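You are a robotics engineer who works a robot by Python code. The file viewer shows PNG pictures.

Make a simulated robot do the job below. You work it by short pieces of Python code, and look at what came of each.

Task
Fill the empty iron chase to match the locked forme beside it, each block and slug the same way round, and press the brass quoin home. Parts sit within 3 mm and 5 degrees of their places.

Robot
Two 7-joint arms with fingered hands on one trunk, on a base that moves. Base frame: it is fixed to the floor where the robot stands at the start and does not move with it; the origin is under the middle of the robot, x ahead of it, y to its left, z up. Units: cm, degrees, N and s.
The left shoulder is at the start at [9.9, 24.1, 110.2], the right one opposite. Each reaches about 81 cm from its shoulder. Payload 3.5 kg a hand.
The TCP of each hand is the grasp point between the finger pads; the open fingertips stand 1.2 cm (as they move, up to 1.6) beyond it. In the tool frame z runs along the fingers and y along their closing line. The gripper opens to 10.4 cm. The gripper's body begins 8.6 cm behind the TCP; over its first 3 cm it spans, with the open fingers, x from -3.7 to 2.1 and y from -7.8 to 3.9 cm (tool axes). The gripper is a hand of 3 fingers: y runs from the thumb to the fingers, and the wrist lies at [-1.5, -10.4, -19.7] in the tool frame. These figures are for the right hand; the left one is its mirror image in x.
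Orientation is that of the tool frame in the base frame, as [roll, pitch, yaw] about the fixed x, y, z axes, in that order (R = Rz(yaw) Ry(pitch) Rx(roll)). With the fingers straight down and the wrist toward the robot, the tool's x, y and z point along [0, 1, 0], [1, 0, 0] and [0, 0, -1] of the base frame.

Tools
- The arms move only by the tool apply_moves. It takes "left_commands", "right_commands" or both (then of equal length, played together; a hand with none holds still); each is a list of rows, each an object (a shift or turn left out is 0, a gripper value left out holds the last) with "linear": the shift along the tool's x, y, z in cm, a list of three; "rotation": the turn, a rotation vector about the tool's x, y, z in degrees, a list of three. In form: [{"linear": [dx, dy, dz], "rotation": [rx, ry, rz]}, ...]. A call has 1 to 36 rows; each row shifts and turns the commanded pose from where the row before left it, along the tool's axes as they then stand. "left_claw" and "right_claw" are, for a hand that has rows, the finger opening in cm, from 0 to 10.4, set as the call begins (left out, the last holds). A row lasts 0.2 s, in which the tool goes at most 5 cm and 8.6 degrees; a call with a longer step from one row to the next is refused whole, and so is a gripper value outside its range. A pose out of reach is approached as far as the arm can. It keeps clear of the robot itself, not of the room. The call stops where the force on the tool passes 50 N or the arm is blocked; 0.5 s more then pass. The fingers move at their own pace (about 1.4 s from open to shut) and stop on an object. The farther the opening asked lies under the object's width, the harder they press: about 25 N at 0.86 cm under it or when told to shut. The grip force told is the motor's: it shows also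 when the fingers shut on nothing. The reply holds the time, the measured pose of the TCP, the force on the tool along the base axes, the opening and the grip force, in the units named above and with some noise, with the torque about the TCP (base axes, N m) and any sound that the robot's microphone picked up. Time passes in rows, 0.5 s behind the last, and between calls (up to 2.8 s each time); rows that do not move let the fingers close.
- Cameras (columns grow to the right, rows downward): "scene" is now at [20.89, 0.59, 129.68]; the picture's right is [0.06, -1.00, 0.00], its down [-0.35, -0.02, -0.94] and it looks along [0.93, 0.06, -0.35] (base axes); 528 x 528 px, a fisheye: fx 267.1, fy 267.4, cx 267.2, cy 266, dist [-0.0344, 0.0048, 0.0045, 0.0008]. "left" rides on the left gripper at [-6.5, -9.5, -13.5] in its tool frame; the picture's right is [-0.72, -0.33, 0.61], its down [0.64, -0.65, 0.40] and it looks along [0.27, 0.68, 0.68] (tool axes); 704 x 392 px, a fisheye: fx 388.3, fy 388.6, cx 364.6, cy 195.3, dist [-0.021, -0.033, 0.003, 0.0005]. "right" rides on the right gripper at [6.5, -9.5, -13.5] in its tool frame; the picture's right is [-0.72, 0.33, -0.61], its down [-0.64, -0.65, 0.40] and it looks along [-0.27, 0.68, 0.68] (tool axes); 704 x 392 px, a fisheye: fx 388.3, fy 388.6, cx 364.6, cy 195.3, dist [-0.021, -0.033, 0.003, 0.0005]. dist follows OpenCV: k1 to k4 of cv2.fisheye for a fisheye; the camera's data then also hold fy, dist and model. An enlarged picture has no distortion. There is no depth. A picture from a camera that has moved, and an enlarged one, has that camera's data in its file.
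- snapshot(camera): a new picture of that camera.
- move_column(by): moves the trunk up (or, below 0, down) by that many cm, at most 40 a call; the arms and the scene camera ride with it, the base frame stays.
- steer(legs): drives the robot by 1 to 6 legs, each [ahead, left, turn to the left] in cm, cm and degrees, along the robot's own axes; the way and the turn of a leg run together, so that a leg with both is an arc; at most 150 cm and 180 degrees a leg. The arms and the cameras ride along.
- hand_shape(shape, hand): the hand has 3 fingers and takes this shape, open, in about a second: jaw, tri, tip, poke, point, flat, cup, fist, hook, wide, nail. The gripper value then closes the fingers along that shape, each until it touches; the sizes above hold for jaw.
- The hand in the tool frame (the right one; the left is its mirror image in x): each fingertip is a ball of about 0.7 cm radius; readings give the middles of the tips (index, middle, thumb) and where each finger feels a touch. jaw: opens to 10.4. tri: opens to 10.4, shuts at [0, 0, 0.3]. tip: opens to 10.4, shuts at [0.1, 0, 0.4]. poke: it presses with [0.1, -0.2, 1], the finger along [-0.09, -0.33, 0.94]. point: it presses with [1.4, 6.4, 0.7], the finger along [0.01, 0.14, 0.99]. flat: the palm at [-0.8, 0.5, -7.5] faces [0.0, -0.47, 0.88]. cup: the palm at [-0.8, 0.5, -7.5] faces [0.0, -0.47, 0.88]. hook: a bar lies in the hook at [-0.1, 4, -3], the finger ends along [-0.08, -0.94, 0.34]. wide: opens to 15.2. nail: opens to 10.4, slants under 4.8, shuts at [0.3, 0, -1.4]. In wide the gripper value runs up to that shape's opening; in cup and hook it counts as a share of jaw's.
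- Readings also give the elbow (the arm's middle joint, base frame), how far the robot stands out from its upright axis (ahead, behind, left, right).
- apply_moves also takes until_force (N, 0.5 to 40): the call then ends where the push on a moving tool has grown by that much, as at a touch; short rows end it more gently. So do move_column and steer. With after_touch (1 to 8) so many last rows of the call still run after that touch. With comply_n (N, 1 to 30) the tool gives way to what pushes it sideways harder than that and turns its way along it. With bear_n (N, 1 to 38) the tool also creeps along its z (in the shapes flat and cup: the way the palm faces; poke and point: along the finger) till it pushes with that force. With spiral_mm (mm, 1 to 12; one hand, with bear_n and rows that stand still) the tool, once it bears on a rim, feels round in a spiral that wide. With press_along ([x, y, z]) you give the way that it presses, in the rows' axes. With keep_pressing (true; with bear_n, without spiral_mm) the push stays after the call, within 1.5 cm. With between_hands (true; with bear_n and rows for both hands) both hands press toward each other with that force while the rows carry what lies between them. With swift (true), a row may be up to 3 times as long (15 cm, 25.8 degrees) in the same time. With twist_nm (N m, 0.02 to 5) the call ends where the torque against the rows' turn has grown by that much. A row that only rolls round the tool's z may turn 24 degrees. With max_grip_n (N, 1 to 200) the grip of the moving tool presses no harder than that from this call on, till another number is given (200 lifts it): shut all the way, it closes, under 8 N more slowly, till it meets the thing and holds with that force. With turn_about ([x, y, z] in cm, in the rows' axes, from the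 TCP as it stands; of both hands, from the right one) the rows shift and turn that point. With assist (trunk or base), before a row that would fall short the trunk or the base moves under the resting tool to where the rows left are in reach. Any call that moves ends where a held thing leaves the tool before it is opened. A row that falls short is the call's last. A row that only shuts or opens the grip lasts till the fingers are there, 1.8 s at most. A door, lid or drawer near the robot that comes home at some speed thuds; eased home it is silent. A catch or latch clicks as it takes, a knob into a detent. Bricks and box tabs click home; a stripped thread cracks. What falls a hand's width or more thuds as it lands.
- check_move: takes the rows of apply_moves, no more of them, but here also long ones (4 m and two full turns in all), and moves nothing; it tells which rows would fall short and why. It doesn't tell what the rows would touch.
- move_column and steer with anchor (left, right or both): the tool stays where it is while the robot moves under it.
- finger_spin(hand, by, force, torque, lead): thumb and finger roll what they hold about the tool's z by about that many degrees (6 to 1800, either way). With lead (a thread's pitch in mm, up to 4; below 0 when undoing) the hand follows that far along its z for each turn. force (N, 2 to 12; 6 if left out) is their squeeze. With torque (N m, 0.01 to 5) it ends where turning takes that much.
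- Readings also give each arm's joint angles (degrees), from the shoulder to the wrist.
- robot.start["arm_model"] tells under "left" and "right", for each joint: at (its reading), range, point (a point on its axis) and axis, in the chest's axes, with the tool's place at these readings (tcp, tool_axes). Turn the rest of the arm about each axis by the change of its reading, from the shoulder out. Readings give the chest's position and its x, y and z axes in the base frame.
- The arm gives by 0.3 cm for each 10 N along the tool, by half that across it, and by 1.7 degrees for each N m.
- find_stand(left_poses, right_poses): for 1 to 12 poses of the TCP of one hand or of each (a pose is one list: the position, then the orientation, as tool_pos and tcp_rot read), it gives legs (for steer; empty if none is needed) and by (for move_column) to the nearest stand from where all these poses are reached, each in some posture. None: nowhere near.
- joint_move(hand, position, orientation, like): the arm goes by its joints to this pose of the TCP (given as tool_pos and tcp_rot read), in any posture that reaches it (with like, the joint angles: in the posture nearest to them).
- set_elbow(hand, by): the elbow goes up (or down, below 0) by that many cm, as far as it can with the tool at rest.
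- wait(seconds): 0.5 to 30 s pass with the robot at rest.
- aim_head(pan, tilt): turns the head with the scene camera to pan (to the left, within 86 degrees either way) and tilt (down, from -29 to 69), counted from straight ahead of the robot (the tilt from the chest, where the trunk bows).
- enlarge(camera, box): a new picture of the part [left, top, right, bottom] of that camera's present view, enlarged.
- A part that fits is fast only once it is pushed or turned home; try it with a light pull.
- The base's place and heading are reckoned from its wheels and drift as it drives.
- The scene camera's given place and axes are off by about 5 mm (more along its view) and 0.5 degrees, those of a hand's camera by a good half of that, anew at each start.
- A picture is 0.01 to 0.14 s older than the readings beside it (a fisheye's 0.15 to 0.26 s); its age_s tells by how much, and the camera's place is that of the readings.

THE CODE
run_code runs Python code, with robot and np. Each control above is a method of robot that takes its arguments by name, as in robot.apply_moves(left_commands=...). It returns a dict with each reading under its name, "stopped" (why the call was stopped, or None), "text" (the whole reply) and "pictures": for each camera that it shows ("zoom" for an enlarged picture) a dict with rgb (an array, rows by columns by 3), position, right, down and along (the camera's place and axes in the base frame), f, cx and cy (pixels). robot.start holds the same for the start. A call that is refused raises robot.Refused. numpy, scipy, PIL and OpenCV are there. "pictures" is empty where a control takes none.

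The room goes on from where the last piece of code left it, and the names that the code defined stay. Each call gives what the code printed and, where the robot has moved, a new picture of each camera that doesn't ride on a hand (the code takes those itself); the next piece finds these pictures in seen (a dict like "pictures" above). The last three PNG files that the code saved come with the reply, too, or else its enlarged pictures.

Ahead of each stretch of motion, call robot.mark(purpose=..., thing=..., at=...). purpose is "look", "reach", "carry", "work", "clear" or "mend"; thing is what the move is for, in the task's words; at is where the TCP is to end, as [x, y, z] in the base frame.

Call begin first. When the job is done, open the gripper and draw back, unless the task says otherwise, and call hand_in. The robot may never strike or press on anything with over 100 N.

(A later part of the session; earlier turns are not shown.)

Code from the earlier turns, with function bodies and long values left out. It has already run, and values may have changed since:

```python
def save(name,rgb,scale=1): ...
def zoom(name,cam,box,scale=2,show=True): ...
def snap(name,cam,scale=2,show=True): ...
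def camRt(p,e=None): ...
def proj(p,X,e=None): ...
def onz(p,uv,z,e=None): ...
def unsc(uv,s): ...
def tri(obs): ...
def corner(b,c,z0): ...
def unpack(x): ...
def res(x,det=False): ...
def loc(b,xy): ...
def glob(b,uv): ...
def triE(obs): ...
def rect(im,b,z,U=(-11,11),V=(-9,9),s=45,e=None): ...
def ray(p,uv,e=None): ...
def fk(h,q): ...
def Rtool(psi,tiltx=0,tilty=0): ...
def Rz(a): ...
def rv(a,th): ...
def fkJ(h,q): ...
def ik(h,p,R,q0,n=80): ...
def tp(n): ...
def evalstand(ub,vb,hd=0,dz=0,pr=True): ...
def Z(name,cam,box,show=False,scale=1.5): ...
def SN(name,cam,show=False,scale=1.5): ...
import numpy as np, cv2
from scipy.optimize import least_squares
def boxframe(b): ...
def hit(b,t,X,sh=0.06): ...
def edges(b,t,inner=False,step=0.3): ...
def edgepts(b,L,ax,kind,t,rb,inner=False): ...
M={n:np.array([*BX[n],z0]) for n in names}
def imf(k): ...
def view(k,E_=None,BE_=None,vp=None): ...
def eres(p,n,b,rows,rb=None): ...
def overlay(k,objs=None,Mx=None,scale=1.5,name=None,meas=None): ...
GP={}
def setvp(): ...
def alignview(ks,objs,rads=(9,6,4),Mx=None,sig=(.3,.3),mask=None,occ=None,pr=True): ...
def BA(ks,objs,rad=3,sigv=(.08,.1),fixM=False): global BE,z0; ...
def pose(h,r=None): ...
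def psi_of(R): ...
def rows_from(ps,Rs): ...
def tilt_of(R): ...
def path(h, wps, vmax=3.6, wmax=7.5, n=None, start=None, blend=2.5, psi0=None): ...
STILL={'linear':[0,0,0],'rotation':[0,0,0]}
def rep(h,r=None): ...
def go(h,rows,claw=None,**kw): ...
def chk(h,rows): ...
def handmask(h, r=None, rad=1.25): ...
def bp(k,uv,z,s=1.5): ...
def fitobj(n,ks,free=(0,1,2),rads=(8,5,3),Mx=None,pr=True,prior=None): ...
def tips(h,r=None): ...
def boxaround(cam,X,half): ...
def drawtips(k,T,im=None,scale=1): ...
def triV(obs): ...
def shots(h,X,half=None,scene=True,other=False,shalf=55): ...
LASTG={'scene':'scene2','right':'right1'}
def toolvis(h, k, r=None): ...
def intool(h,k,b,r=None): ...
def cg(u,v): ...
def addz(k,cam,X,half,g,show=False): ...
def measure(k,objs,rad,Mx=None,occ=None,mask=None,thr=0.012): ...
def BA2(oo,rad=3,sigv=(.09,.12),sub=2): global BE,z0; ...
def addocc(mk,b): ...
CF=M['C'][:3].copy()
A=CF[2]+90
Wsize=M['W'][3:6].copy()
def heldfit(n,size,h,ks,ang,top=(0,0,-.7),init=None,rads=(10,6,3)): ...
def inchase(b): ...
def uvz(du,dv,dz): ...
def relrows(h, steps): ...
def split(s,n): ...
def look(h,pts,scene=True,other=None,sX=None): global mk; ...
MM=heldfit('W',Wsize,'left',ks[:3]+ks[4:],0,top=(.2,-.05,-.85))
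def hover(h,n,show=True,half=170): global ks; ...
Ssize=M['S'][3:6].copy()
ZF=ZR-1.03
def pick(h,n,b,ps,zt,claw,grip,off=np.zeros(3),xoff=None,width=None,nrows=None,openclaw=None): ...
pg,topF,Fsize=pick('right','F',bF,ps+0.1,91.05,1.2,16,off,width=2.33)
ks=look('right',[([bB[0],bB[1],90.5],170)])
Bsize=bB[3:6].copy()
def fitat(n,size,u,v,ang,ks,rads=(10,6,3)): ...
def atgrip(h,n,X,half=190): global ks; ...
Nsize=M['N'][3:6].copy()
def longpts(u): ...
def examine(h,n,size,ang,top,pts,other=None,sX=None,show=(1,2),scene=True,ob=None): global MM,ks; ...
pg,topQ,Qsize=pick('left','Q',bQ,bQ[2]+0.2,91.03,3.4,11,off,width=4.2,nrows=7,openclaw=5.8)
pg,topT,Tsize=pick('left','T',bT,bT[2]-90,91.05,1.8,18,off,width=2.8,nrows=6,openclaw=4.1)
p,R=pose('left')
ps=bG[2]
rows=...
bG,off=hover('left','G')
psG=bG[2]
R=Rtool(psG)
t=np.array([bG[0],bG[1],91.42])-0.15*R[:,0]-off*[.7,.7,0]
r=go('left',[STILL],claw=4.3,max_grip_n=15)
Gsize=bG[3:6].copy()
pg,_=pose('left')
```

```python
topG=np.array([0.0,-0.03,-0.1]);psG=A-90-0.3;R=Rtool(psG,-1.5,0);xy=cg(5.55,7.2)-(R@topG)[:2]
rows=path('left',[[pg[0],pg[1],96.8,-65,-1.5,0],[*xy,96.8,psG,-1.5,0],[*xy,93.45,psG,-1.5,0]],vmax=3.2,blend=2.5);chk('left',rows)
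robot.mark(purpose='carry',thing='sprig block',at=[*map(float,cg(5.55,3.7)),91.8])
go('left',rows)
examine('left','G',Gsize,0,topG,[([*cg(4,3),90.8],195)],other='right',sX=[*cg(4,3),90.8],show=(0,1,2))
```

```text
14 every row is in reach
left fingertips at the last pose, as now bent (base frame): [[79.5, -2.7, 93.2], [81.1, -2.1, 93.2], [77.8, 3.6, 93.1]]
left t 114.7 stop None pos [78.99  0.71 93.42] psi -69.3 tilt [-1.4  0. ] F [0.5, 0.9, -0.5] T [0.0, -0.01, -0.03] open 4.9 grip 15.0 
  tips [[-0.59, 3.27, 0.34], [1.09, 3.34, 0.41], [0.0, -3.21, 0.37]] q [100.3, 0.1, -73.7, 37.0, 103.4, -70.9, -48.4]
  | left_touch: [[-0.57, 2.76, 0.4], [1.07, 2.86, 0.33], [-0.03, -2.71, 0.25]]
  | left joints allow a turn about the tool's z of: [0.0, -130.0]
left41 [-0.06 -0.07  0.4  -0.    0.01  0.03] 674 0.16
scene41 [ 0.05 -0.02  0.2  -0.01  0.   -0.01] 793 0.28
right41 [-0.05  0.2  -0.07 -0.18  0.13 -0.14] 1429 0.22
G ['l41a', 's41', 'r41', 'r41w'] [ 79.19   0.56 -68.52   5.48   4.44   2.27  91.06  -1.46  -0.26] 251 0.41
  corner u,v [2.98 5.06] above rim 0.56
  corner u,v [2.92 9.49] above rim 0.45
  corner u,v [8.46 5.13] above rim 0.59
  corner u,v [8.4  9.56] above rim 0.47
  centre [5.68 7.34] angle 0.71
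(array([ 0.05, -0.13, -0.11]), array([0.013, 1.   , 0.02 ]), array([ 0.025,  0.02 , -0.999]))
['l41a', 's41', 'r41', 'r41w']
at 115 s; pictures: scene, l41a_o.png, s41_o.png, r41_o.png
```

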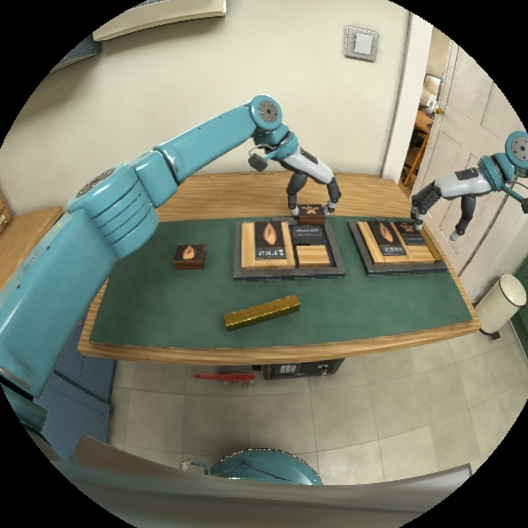

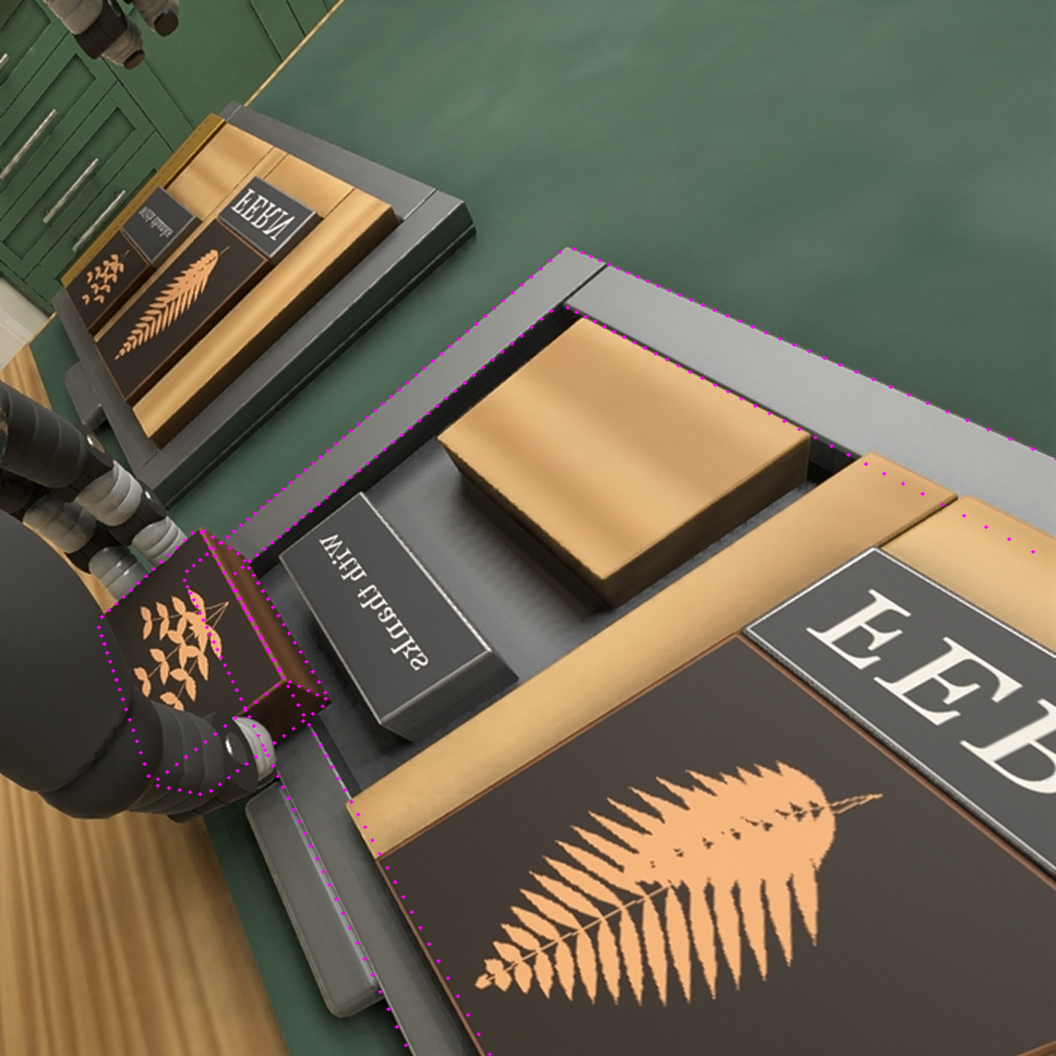

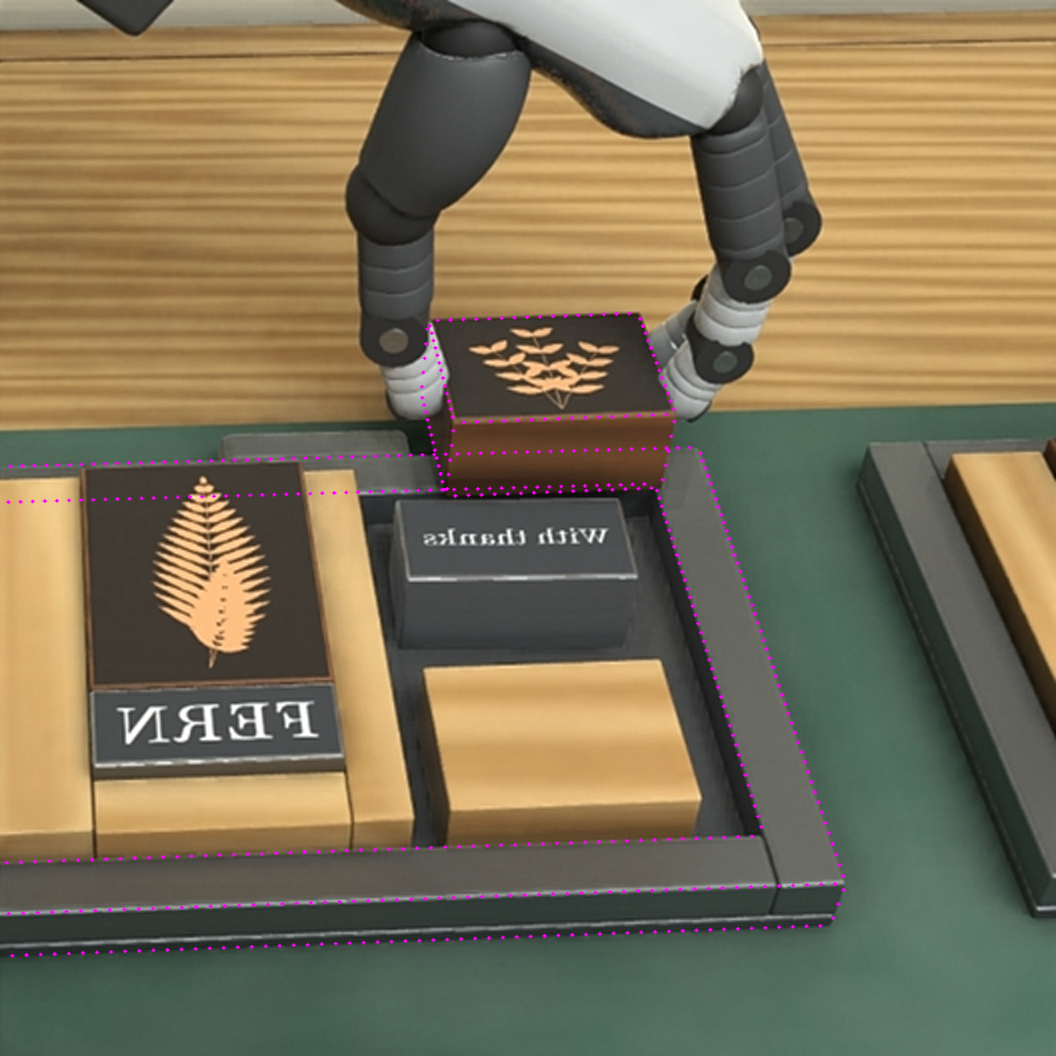

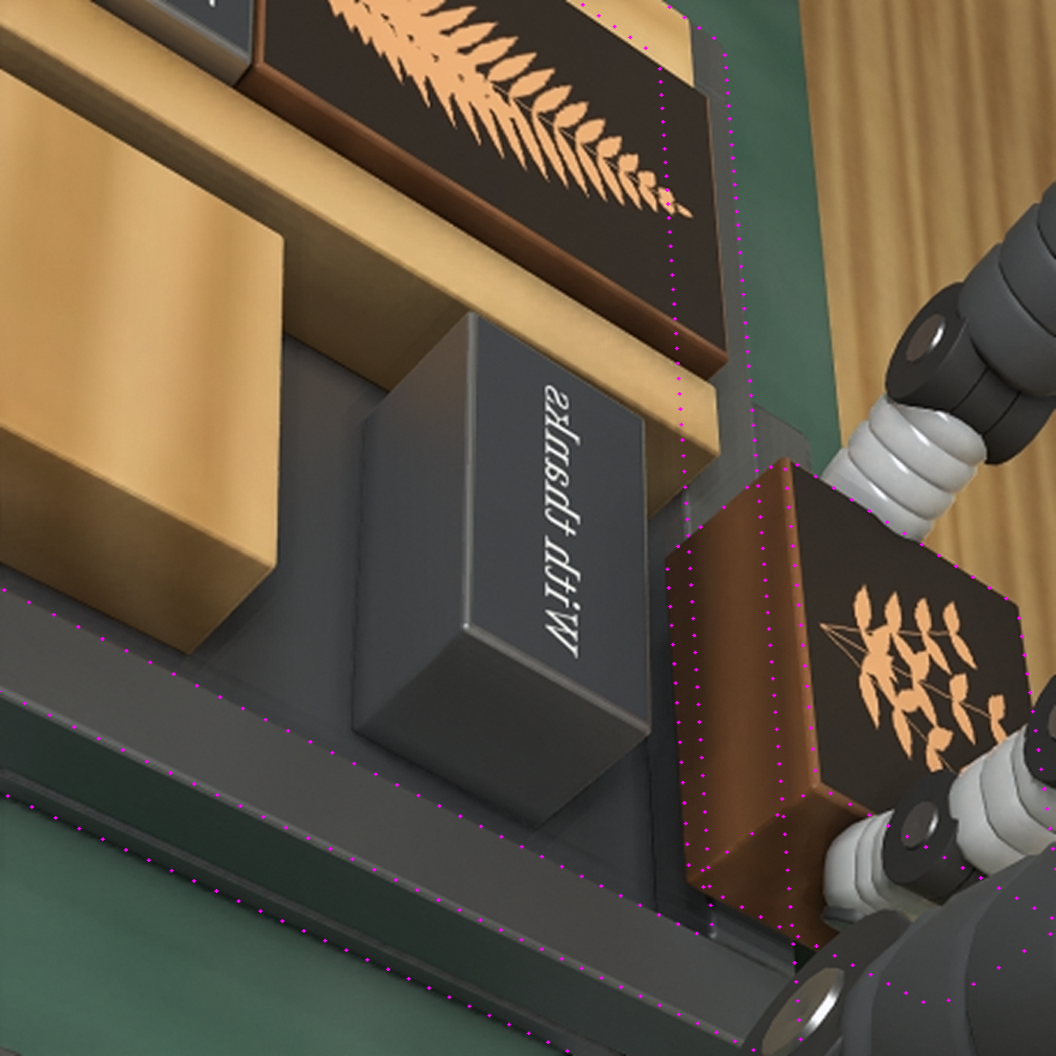

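```python
steps=[[-0.06,-0.2,-0.1,0,0.5,0.35],[-0.06,-0.35,-0.1,0,0.5,0.35]]+split([0,-2.5,0],7)+[[0,-0.25,0],[0,-0.15,0]]
go('left',relrows('left',steps),until_force=7)
del M['T'],M['Q']
def col2():
    vb=loc(CF,MM['G'])[1]-Gsize[1]/2
    fitat('T',Tsize,4.28,vb-1.5,0,ks,(8,5,3));fitat('Q',Qsize,4.36,max(-3.82,vb-3-2.23),90,ks,(8,5,3))
    overlay(ks[1],['G','T','Q','Ci'],MM,scale=2);overlay(ks[2],['G','T','Q','Ci'],MM)
examine('left','G',Gsize,0,topG,[([*cg(4,2),90.8],195)],other='right',sX=[*cg(4,1.5),90.8],show=());col2()
```

```text
left t 117.2 stop None pos [75.67 -0.39 93.33] psi -70.13 tilt [-1.6  0.9] F [0.6, 0.4, -0.3] T [-0.01, -0.06, -0.02] open 4.89 grip 14.8 
  tips [[-0.59, 3.27, 0.34], [1.09, 3.34, 0.41], [0.17, -3.19, 0.35]] q [99.5, 8.5, -77.4, 57.8, 102.2, -66.1, -36.9]
  | left_touch: [[-0.58, 2.82, 0.44], [1.13, 2.76, 0.42], [0.06, -2.68, 0.29]]
  | left joints allow a turn about the tool's z of: [20.0, -140.0]
left42 [-0.2  -0.04  0.35 -0.05 -0.01 -0.02] 403 0.17
scene42 [ 0.01 -0.    0.04 -0.   -0.01 -0.07] 609 0.26
right42 [-0.02  0.16 -0.12 -0.11  0.16 -0.13] 1041 0.19
G ['l42a', 's42', 'r42', 'r42w'] [ 76.14  -0.48 -69.96   5.48   4.44   2.27  90.82  -1.03   0.41] 220 0.27
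  corner u,v [2.8  1.92] above rim 0.34
  corner u,v [2.86 6.36] above rim 0.26
  corner u,v [8.28 1.85] above rim 0.3
  corner u,v [8.34 6.29] above rim 0.22
  centre [5.58 4.12] angle -0.73
(array([ 0.23, -0.1 ,  0.16]), array([0.003, 0.999, 0.035]), array([ 0.034,  0.035, -0.999]))
['l42a', 's42', 'r42', 'r42w']
T u,v [4.25 0.43] ang -0.58
Q u,v [ 4.35 -3.47] ang 0.46
at 117 s; pictures: scene, s42_o.png, r42_o.png
```

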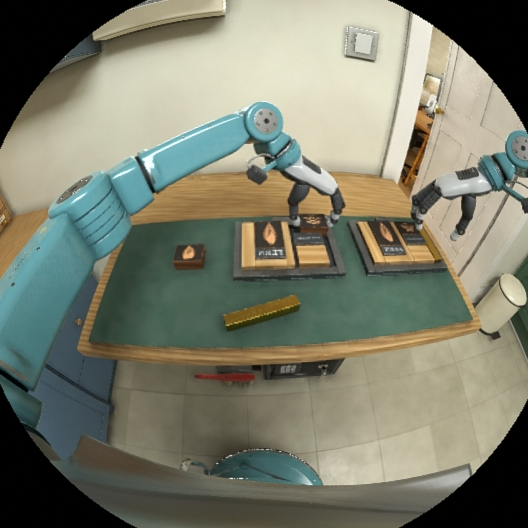

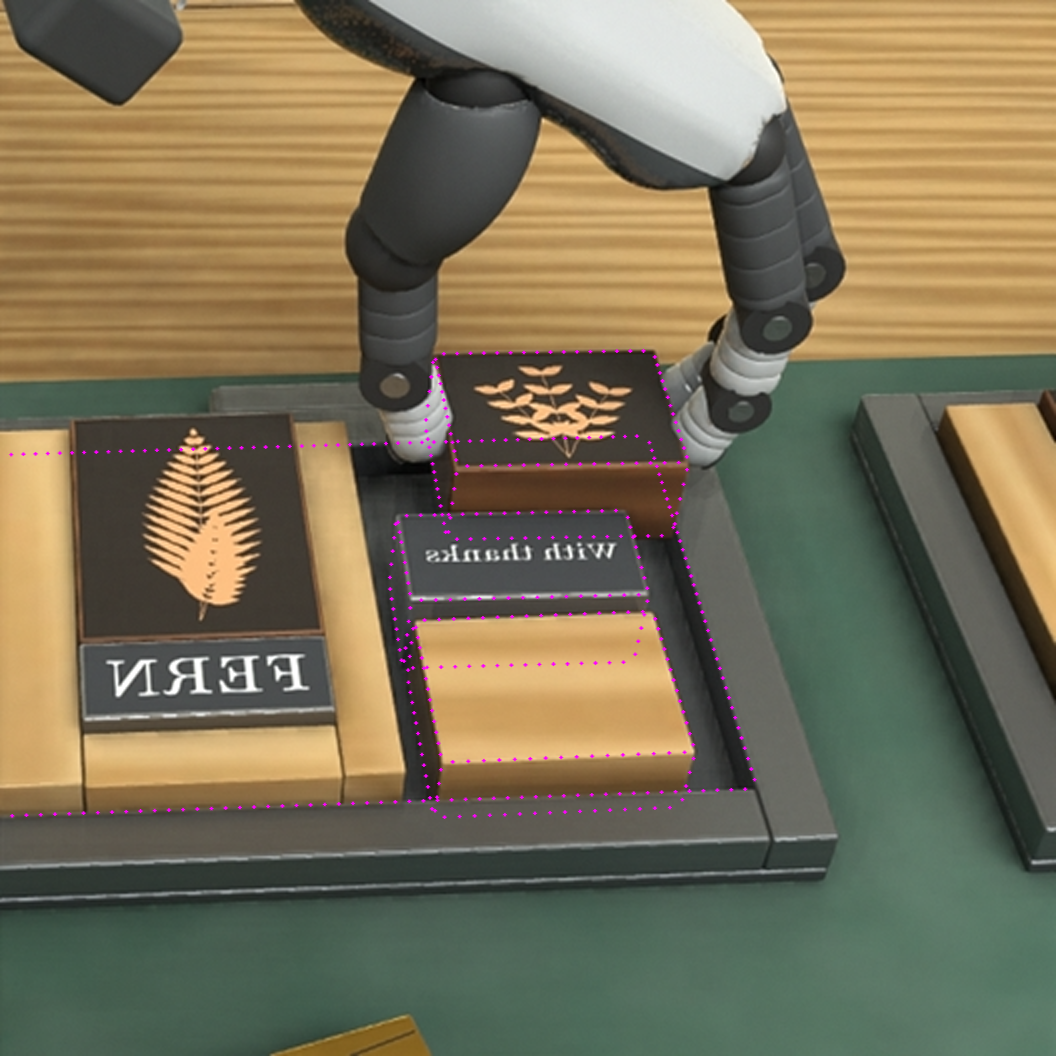

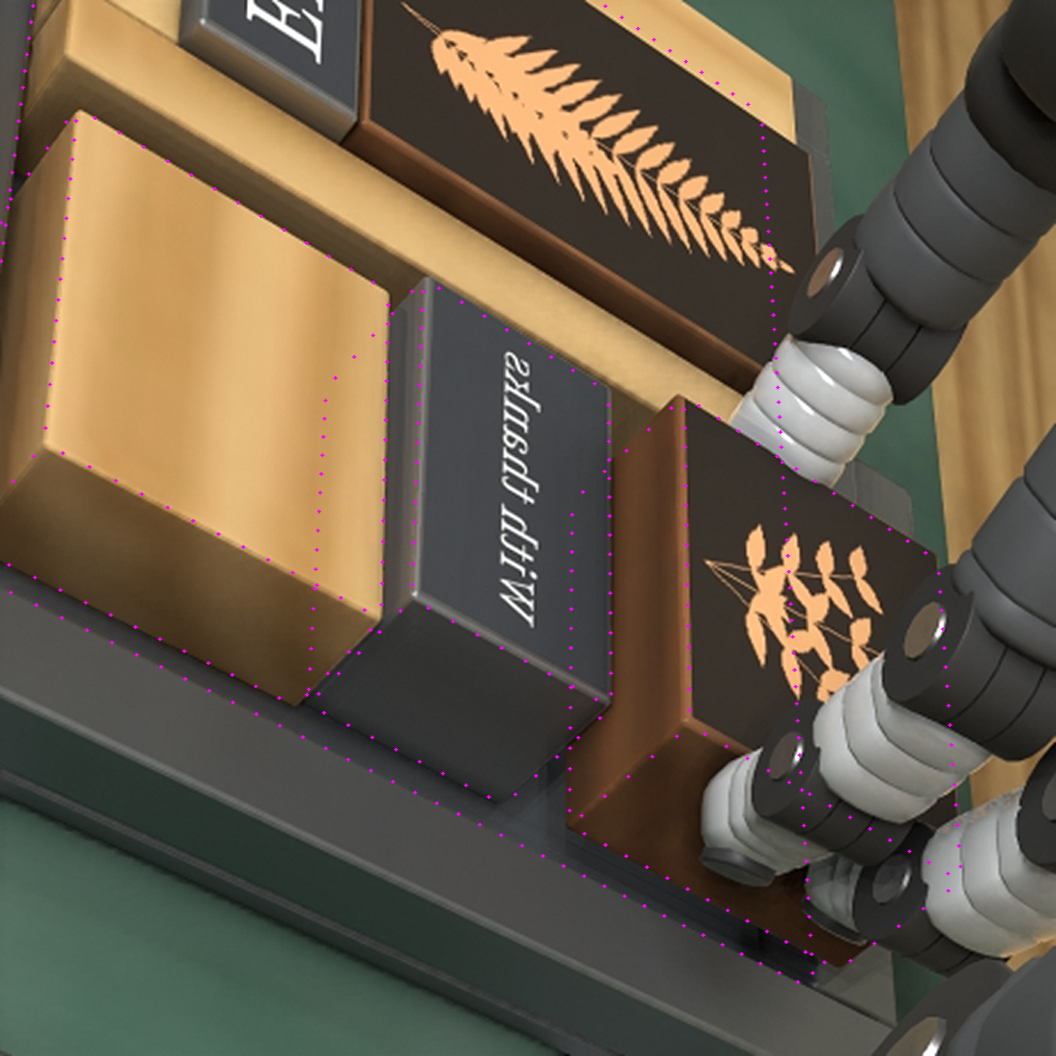

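```python
steps=[[0,-0.2,0,0,0.3,-0.3],[0,-0.15,0,0,0.3,-0.3],[0,-0.11,0],[0,0,0],[0,0.02,-0.15]]+split([0,0,-1.3],8)
go('left',relrows('left',steps),until_force=5)
examine('left','G',Gsize,0,(0.1,-0.05,-0.05),[([*cg(4,2),90.8],195)],other='right',sX=[*cg(4,1.5),90.8],show=());col2()
```

```text
left t 120.2 stop None pos [75.37 -0.51 91.91] psi -69.54 tilt [-1.7  1.3] F [2.6, 1.3, 0.6] T [0.02, 0.0, 0.03] open 4.91 grip 14.4 
  tips [[-0.7, 3.23, 0.3], [1.09, 3.34, 0.41], [0.08, -3.25, 0.33]] q [98.0, 9.6, -78.0, 60.9, 100.3, -63.9, -35.0]
  | left_touch: [[-0.61, 2.82, 0.48], [1.08, 2.79, 0.34], [0.04, -2.78, 0.27]]
  | left joints allow a turn about the tool's z of: [20.0, -140.0]
left43 [-0.09  0.04  0.27  0.07 -0.13  0.  ] 367 0.17
scene43 [ 0.01 -0.    0.04  0.   -0.01 -0.06] 600 0.26
right43 [-0.02  0.14 -0.14 -0.06  0.16 -0.12] 1004 0.21
G ['l43a', 's43', 'r43', 'r43w'] [ 75.62  -0.64 -69.09   5.48   4.44   2.27  89.61  -1.39  -1.13] 172 0.44
  corner u,v [2.83 1.33] above rim -0.92
  corner u,v [2.82 5.76] above rim -1.03
  corner u,v [8.31 1.34] above rim -0.82
  corner u,v [8.3  5.77] above rim -0.92
  centre [5.54 3.58] angle 0.14
(array([ 0.07,  0.03, -0.14]), array([0.008, 1.   , 0.008]), array([ 0.046,  0.007, -0.999]))
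['l43a', 's43', 'r43', 'r43w']
T u,v [4.24 0.01] ang 0.71
Q u,v [ 4.35 -3.8 ] ang -0.52
at 120 s; pictures: scene, s43_o.png, r43_o.png
```

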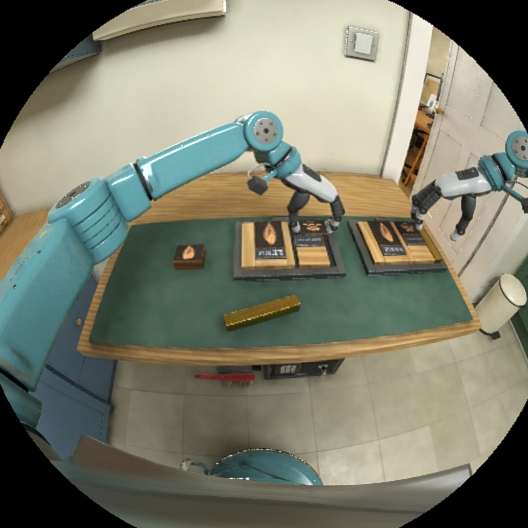

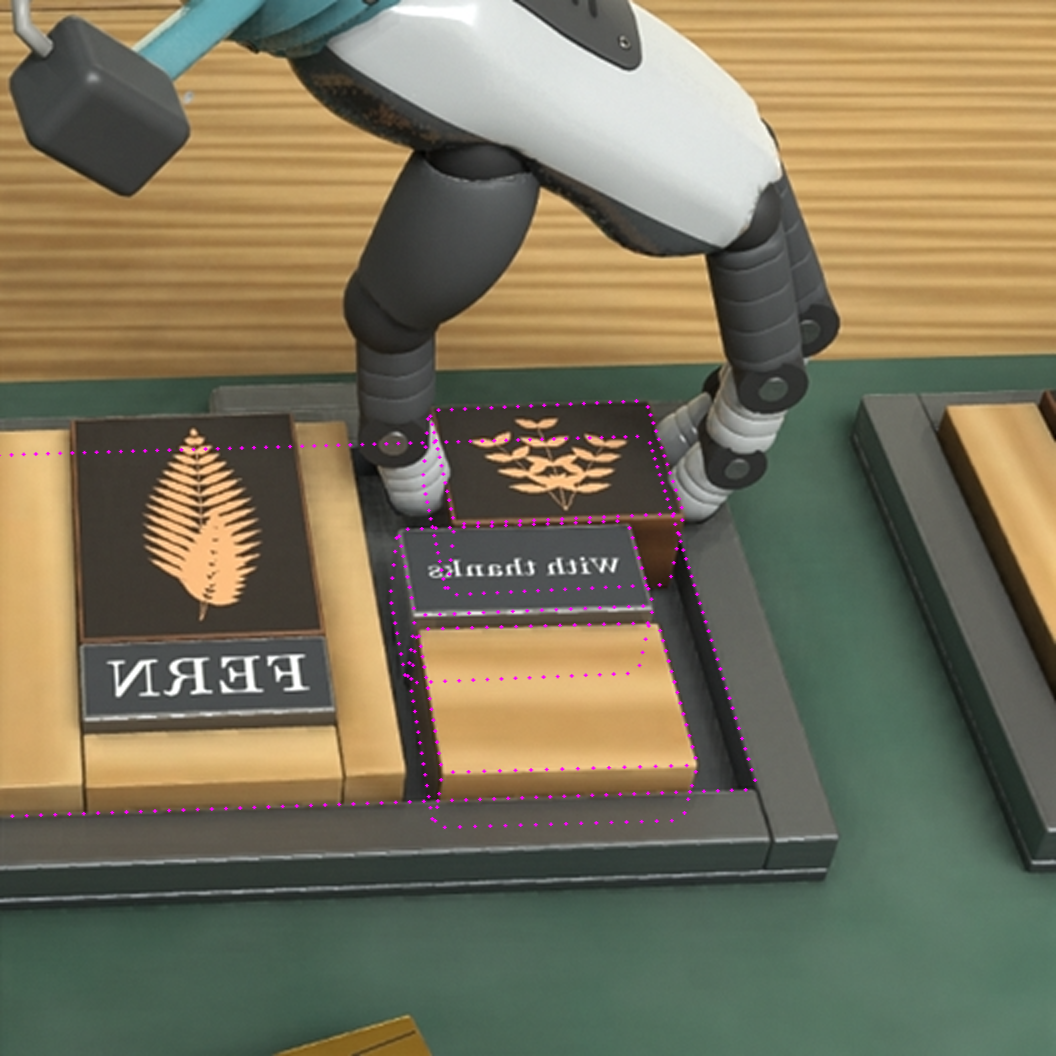

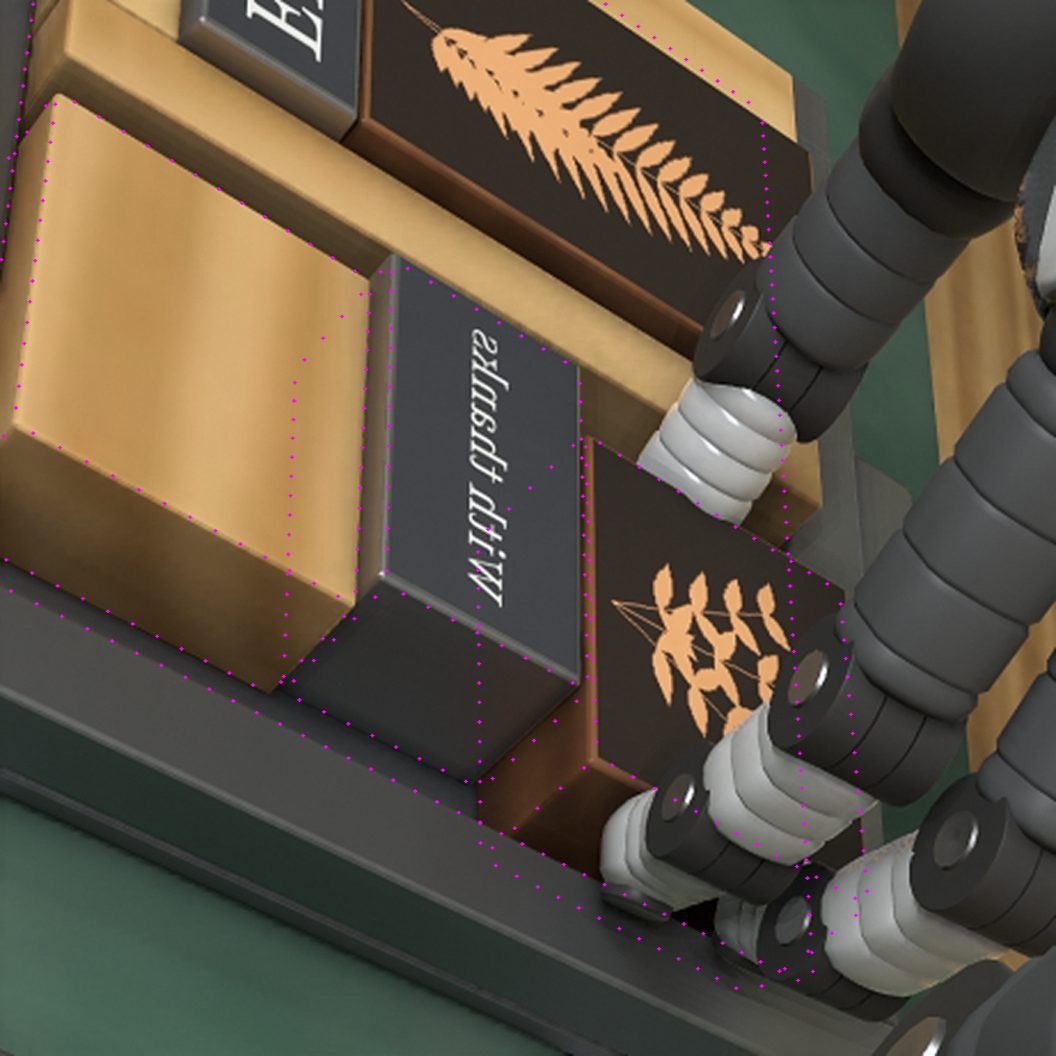

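```python
p,R=pose('left')
robot.mark(purpose='clear',thing='sprig block',at=[float(p[0]),float(p[1]),97.0])
go('left',relrows('left',[[0,0.06,-0.03]])+[STILL],claw=5.9)
p,R=pose('left');bK=M['K'];ps=bK[2]
rows=path('left',[[p[0],p[1],97,psi_of(R)],[bK[0],bK[1],97,ps],[bK[0],bK[1],95.7,ps]],vmax=3.6,wmax=8,blend=2.5);chk('left',rows)
robot.mark(purpose='reach',thing='brass quoin',at=[float(bK[0]),float(bK[1]),90.8])
go('left',rows)
bK,off=hover('left','K',half=190)
```

```text
left t 121.4 stop None pos [75.26 -0.61 91.77] psi -69.74 tilt [-1.6  1.3] F [0.3, 0.3, 0.2] T [0.01, -0.01, 0.02] open 5.87 grip 0.1 
  tips [[-0.69, 3.55, 0.37], [1.1, 3.75, 0.47], [0.13, -3.82, 0.28]] q [97.9, 9.5, -78.0, 60.7, 100.3, -64.0, -35.2]
  | left joints allow a turn about the tool's z of: [20.0, -140.0]
10 every row is in reach
left fingertips at the last pose, as now bent (base frame): [[56.3, -0.3, 95.3], [57.8, 0.7, 95.3], [52.4, 6.0, 95.4]]
left t 123.7 stop None pos [54.54  2.91 95.77] psi -52.3 tilt [-0.2  0.3] F [0.2, -1.1, -0.3] T [-0.02, 0.01, 0.02] open 5.9 grip 0.1 
  tips [[-0.64, 3.68, 0.42], [1.1, 3.75, 0.47], [-0.03, -3.75, 0.28]] q [105.2, 40.0, -81.7, 129.2, 80.4, -63.3, 28.7]
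  | left joints allow a turn about the tool's z of: [200.0, -180.0]
left44 [ 0.01 -0.09 -0.3  -0.06  0.28  0.  ] 390 0.17
scene44 [-0.01  0.01 -0.01  0.01  0.01  0.01] 220 0.15
K ['l44a', 's44'] [ 54.61   3.02 -52.67  11.96   1.96   2.09  89.08] 265 0.13
moved [-0.    0.    0.02]
vis-read [-0.15  0.03  0.29] 0.08
at 124 s; pictures: scene, l44a_o.png, s44_o.png
```

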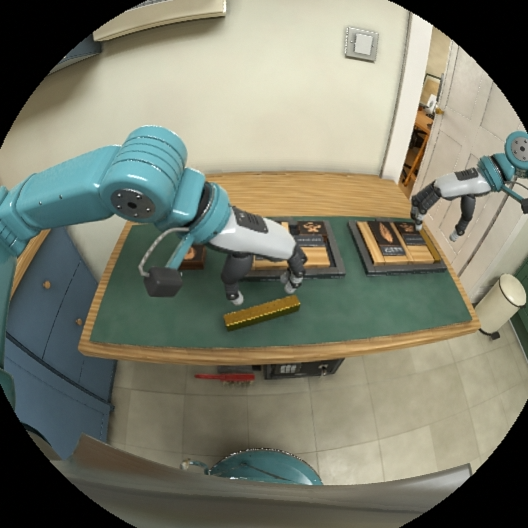

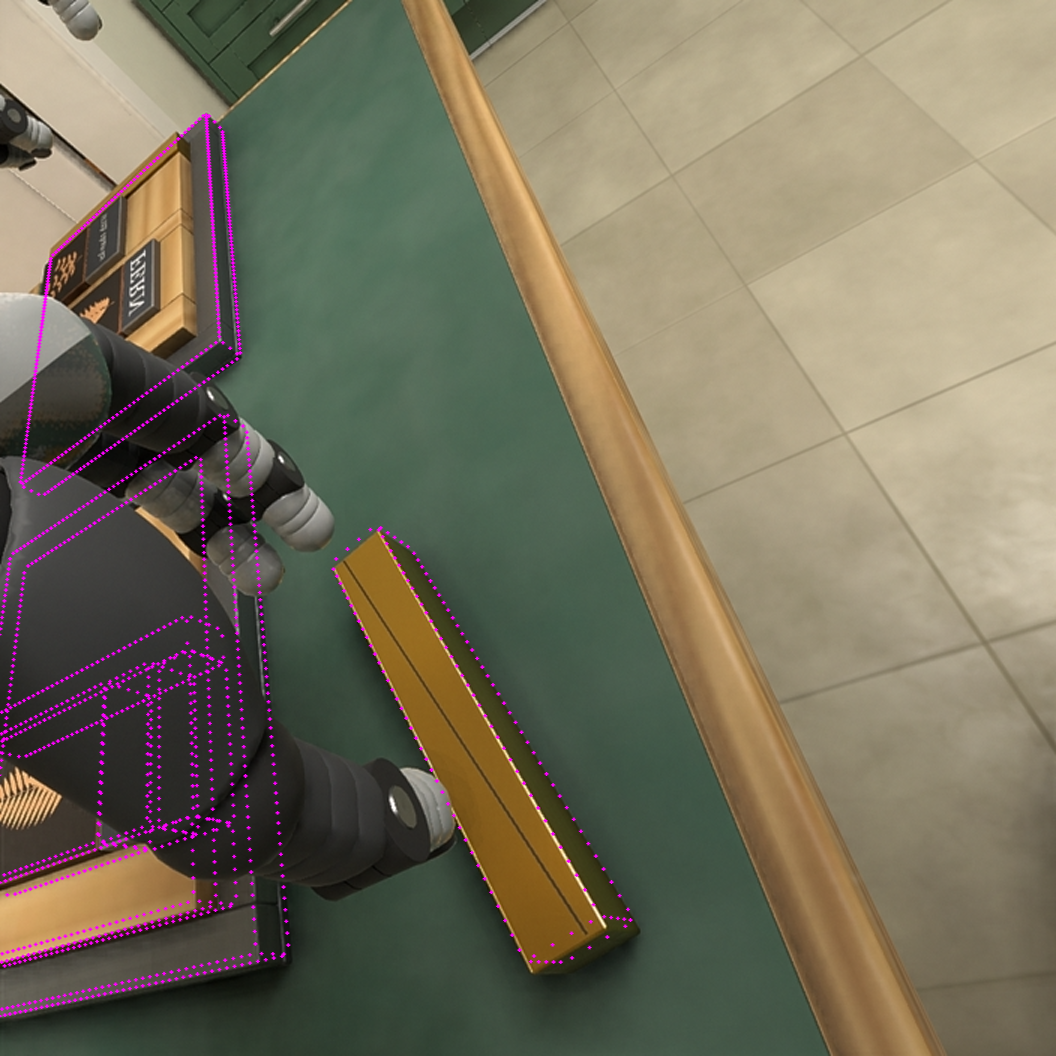

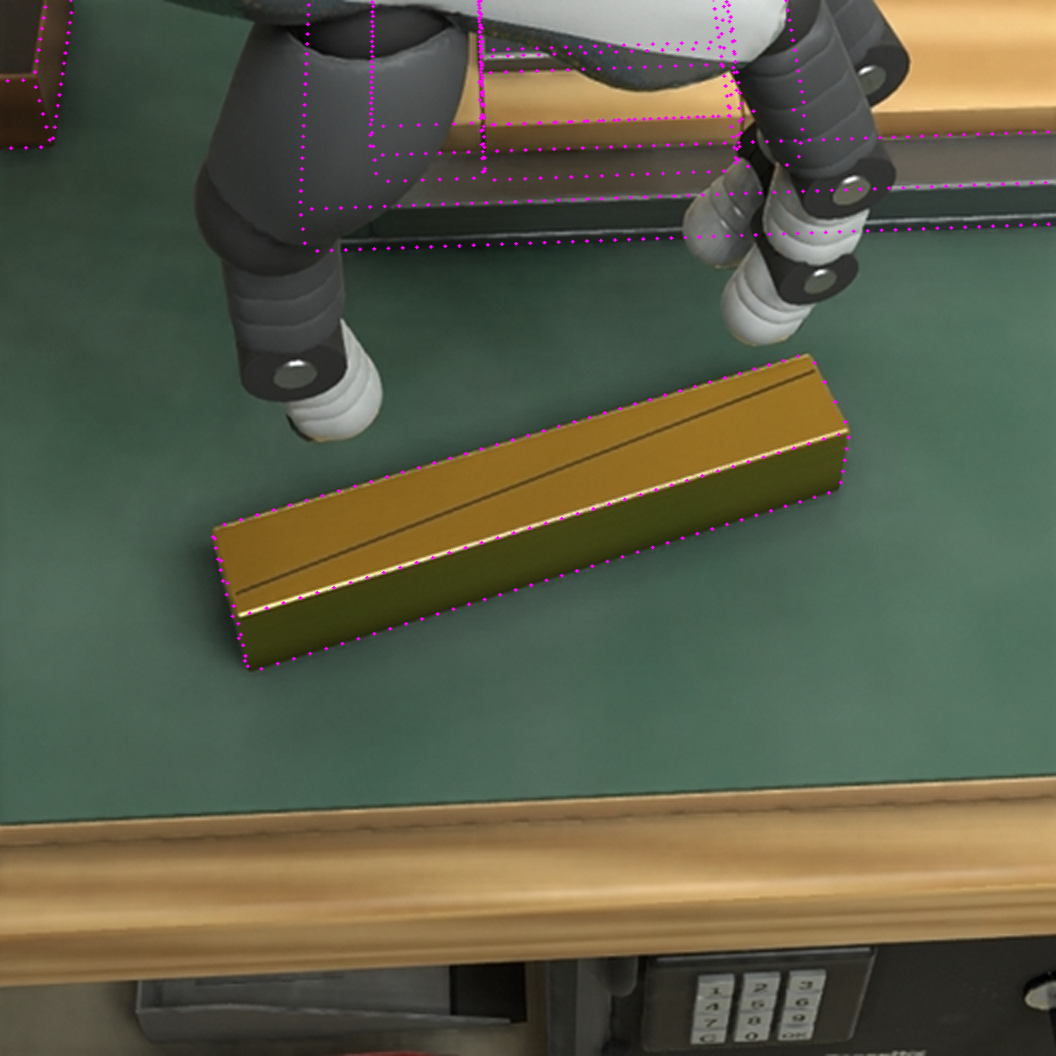

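```python
GP['left44']*=0;setvp();alignview(['l44a'],['K','R'],rads=(14,8,4),sig=(.1,.04));pv,Rv=toolvis('left','l44a');off=pv-pose('left')[0];print(off.round(2))
SZ={'W':Wsize,'B':Bsize,'F':Fsize,'S':Ssize,'N':Nsize,'G':Gsize,'T':Tsize,'Q':Qsize,'K':M['K'][3:6].copy()}
ANG={'W':90,'B':90,'F':0,'S':0,'N':90,'G':0,'T':0,'Q':90,'K':90}
guess={'W':(-7.3,0),'B':(-3.3,2.0),'F':(-3.3,-3.2),'S':(-3.3,-5.2),'N':(0.2,0),'G':(3.7,3.75),'T':(3.7,0),'Q':(3.7,-3.75),'K':(7.5,0)}
def fitforme(frame,ks,guess,rads=(5,3),which=None,base=None,free=(0,1,2)):
    X={n:M[n] for n in ('C','Ci','R')} if base is None else dict(base)
    for n,(u,v) in guess.items(): X[n]=np.array([*glob(frame,(u,v)),frame[2]+ANG[n],*SZ[n],ZF])
    out={}
    for rad in rads:
      for n in which or guess:
        vs={k:view(k) for k in ks};ms={}
        for k in ks:
            o=measure(k,[n],rad,X,occ=[q for q in X if q in SZ]).get(n)
            if o is not None:
                o=o[(o[:,2]>0)&(o[:,3]!=2)]
                if len(o): ms[k]=o
        b0=X[n].copy();fr=list(free)
        def f(x):
            b=b0.copy();b[fr]=x
            return np.concatenate([eres(vs[k],n,b,ms[k]) for k in ms]+[(x-b0[fr])/0.5])
        s=least_squares(f,b0[fr],loss='cauchy',f_scale=0.7);X[n][fr]=s.x
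    for n in guess:
        out[n]=(*loc(frame,X[n]).round(2),round((X[n][2]-frame[2]-ANG[n]+90)%180-90,2),round(X[n][6]-ZF,2));print(n,np.array(out[n]))
    return X,out
XR,REF=fitforme(M['R'][:3],['forme0','s1c','r16a','s16','rC'],guess)
overlay('s1c',list(guess),XR,scale=2)
addz('r44','right',[*cg(3,0),91],75,'right44');GP['right44']=GP[LASTG['right']].copy();setvp()
addz('s44b','scene',[*cg(3,0),91],55,'scene44')
alignview(['r44'],['C','Ci'],rads=(4,3),sig=(.08,.05))
now={'W':(-7.32,0),'B':(-3.33,1.85),'F':(-3.37,-3.27),'S':(-3.4,-5.27),'N':(0.07,0.05),'G':(5.55,3.66),'T':(4.25,-0.05),'Q':(4.35,-3.8)}
XN,_=fitforme(CF,['r44','s44b'],now)
overlay('r44',list(now),XN)
```

```text
left44 [-0.09 -0.25 -0.09 -0.01  0.2   0.  ] 284 0.11
[ 0.03 -0.17  0.25]
W [-7.32 -0.04  0.01  0.  ]
B [-3.34  1.94  0.14  0.  ]
F [-3.31 -2.98  0.07  0.  ]
S [-3.32 -5.24  0.02  0.  ]
N [ 0.19 -0.05 -0.11  0.  ]
G [ 3.69  3.69 -0.04  0.  ]
T [3.74 0.26 0.   0.  ]
Q [ 3.71 -3.79 -0.03  0.  ]
K [ 7.71 -0.06 -0.08  0.  ]
right44 [-0.15  0.04 -0.19  0.   -0.01 -0.03] 343 0.23
W [-7.29 -0.02  0.23  0.  ]
B [-3.32  1.83  0.49  0.  ]
F [-3.34 -3.3   0.24  0.  ]
S [-3.34 -5.31  0.22  0.  ]
N [0.12 0.01 0.39 0.  ]
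G [ 5.47  3.56 -0.38  0.  ]
T [4.21 0.03 1.45 0.  ]
Q [ 4.36 -3.85 -0.32  0.  ]
at 124 s; pictures: s1c_o.png, r44_o.png
```

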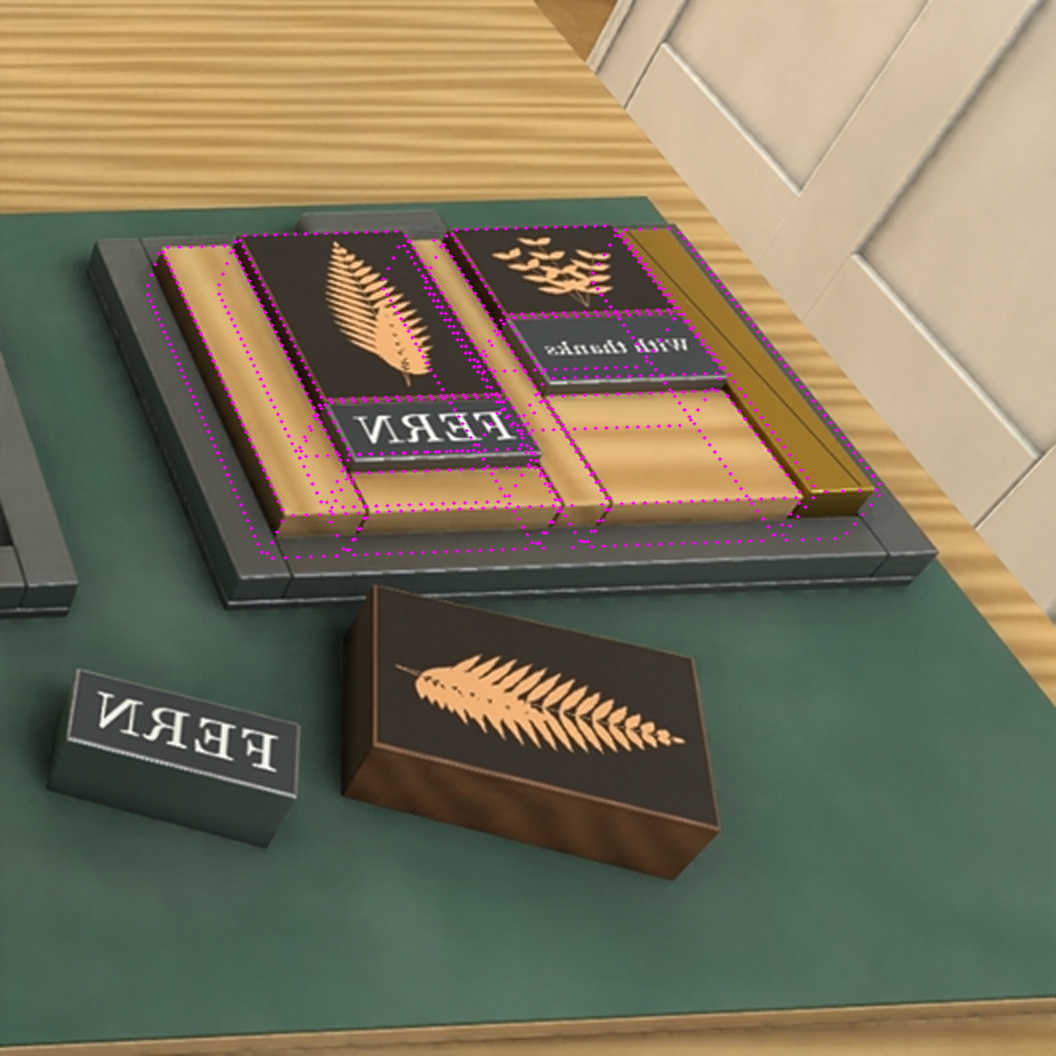

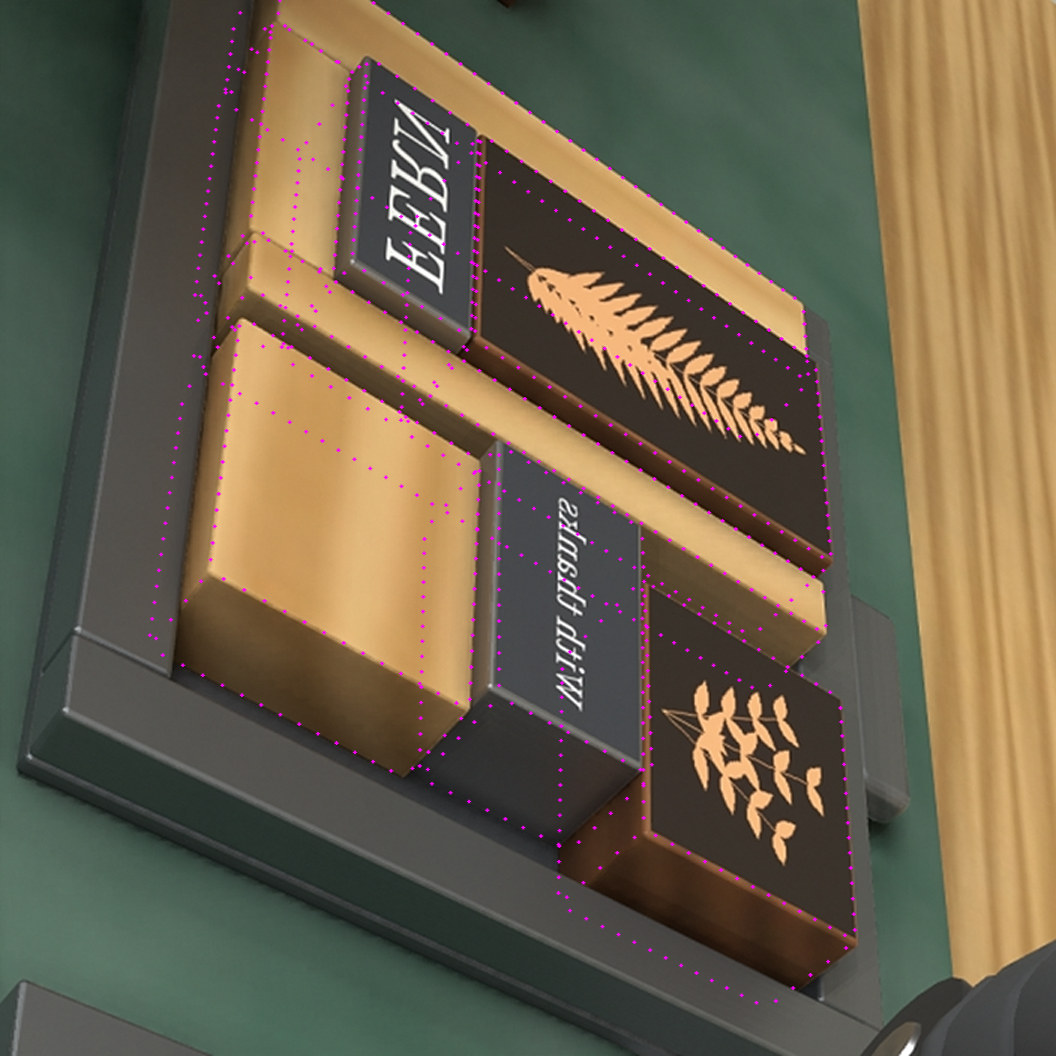

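```python
b,off=hover('left','K');print(b,off);rep('left');rep('right')
```

```text
left45 [-0.15 -0.27 -0.08  0.02  0.04  0.02] 343 0.13
scene45 [-0.01  0.01 -0.01  0.01  0.01  0.01] 220 0.15
K ['l45a', 's45'] [ 54.61   3.02 -52.73  11.96   1.96   2.09  89.08] 271 0.07
moved [-0.    0.   -0.04]
vis-read [ 0.04 -0.18  0.26] 0.04
[ 54.61143104   3.02055312 -52.73089567  11.95665091   1.95943392   2.08608764  89.07868428] [ 0.04253321 -0.17912847  0.25614009]
left t 123.7 stop None pos [54.54  2.91 95.77] psi -52.3 tilt [-0.2  0.3] F [0.2, -1.1, -0.3] T [-0.02, 0.01, 0.02] open 5.9 grip 0.1 
  tips [[-0.64, 3.68, 0.42], [1.1, 3.75, 0.47], [-0.03, -3.75, 0.28]] q [105.2, 40.0, -81.7, 129.2, 80.4, -63.3, 28.7]
  | left joints allow a turn about the tool's z of: [200.0, -180.0]
right t 123.7 stop None pos [ 74.5  -24.01  99.83] psi 85.6 tilt [ 0.3 -0.1] F [0.4, 0.2, 0.2] T [0.01, 0.0, -0.04] open 6.26 grip 0.0 
  tips [[0.63, 3.82, 0.43], [-1.05, 3.75, 0.41], [0.05, -3.97, 0.32]] q [107.7, 56.9, -80.0, 85.4, 117.2, -77.7, -44.4]
  | left joints allow a turn about the tool's z of: [200.0, -180.0]
at 124 s; pictures: l45a_o.png, s45_o.png
```

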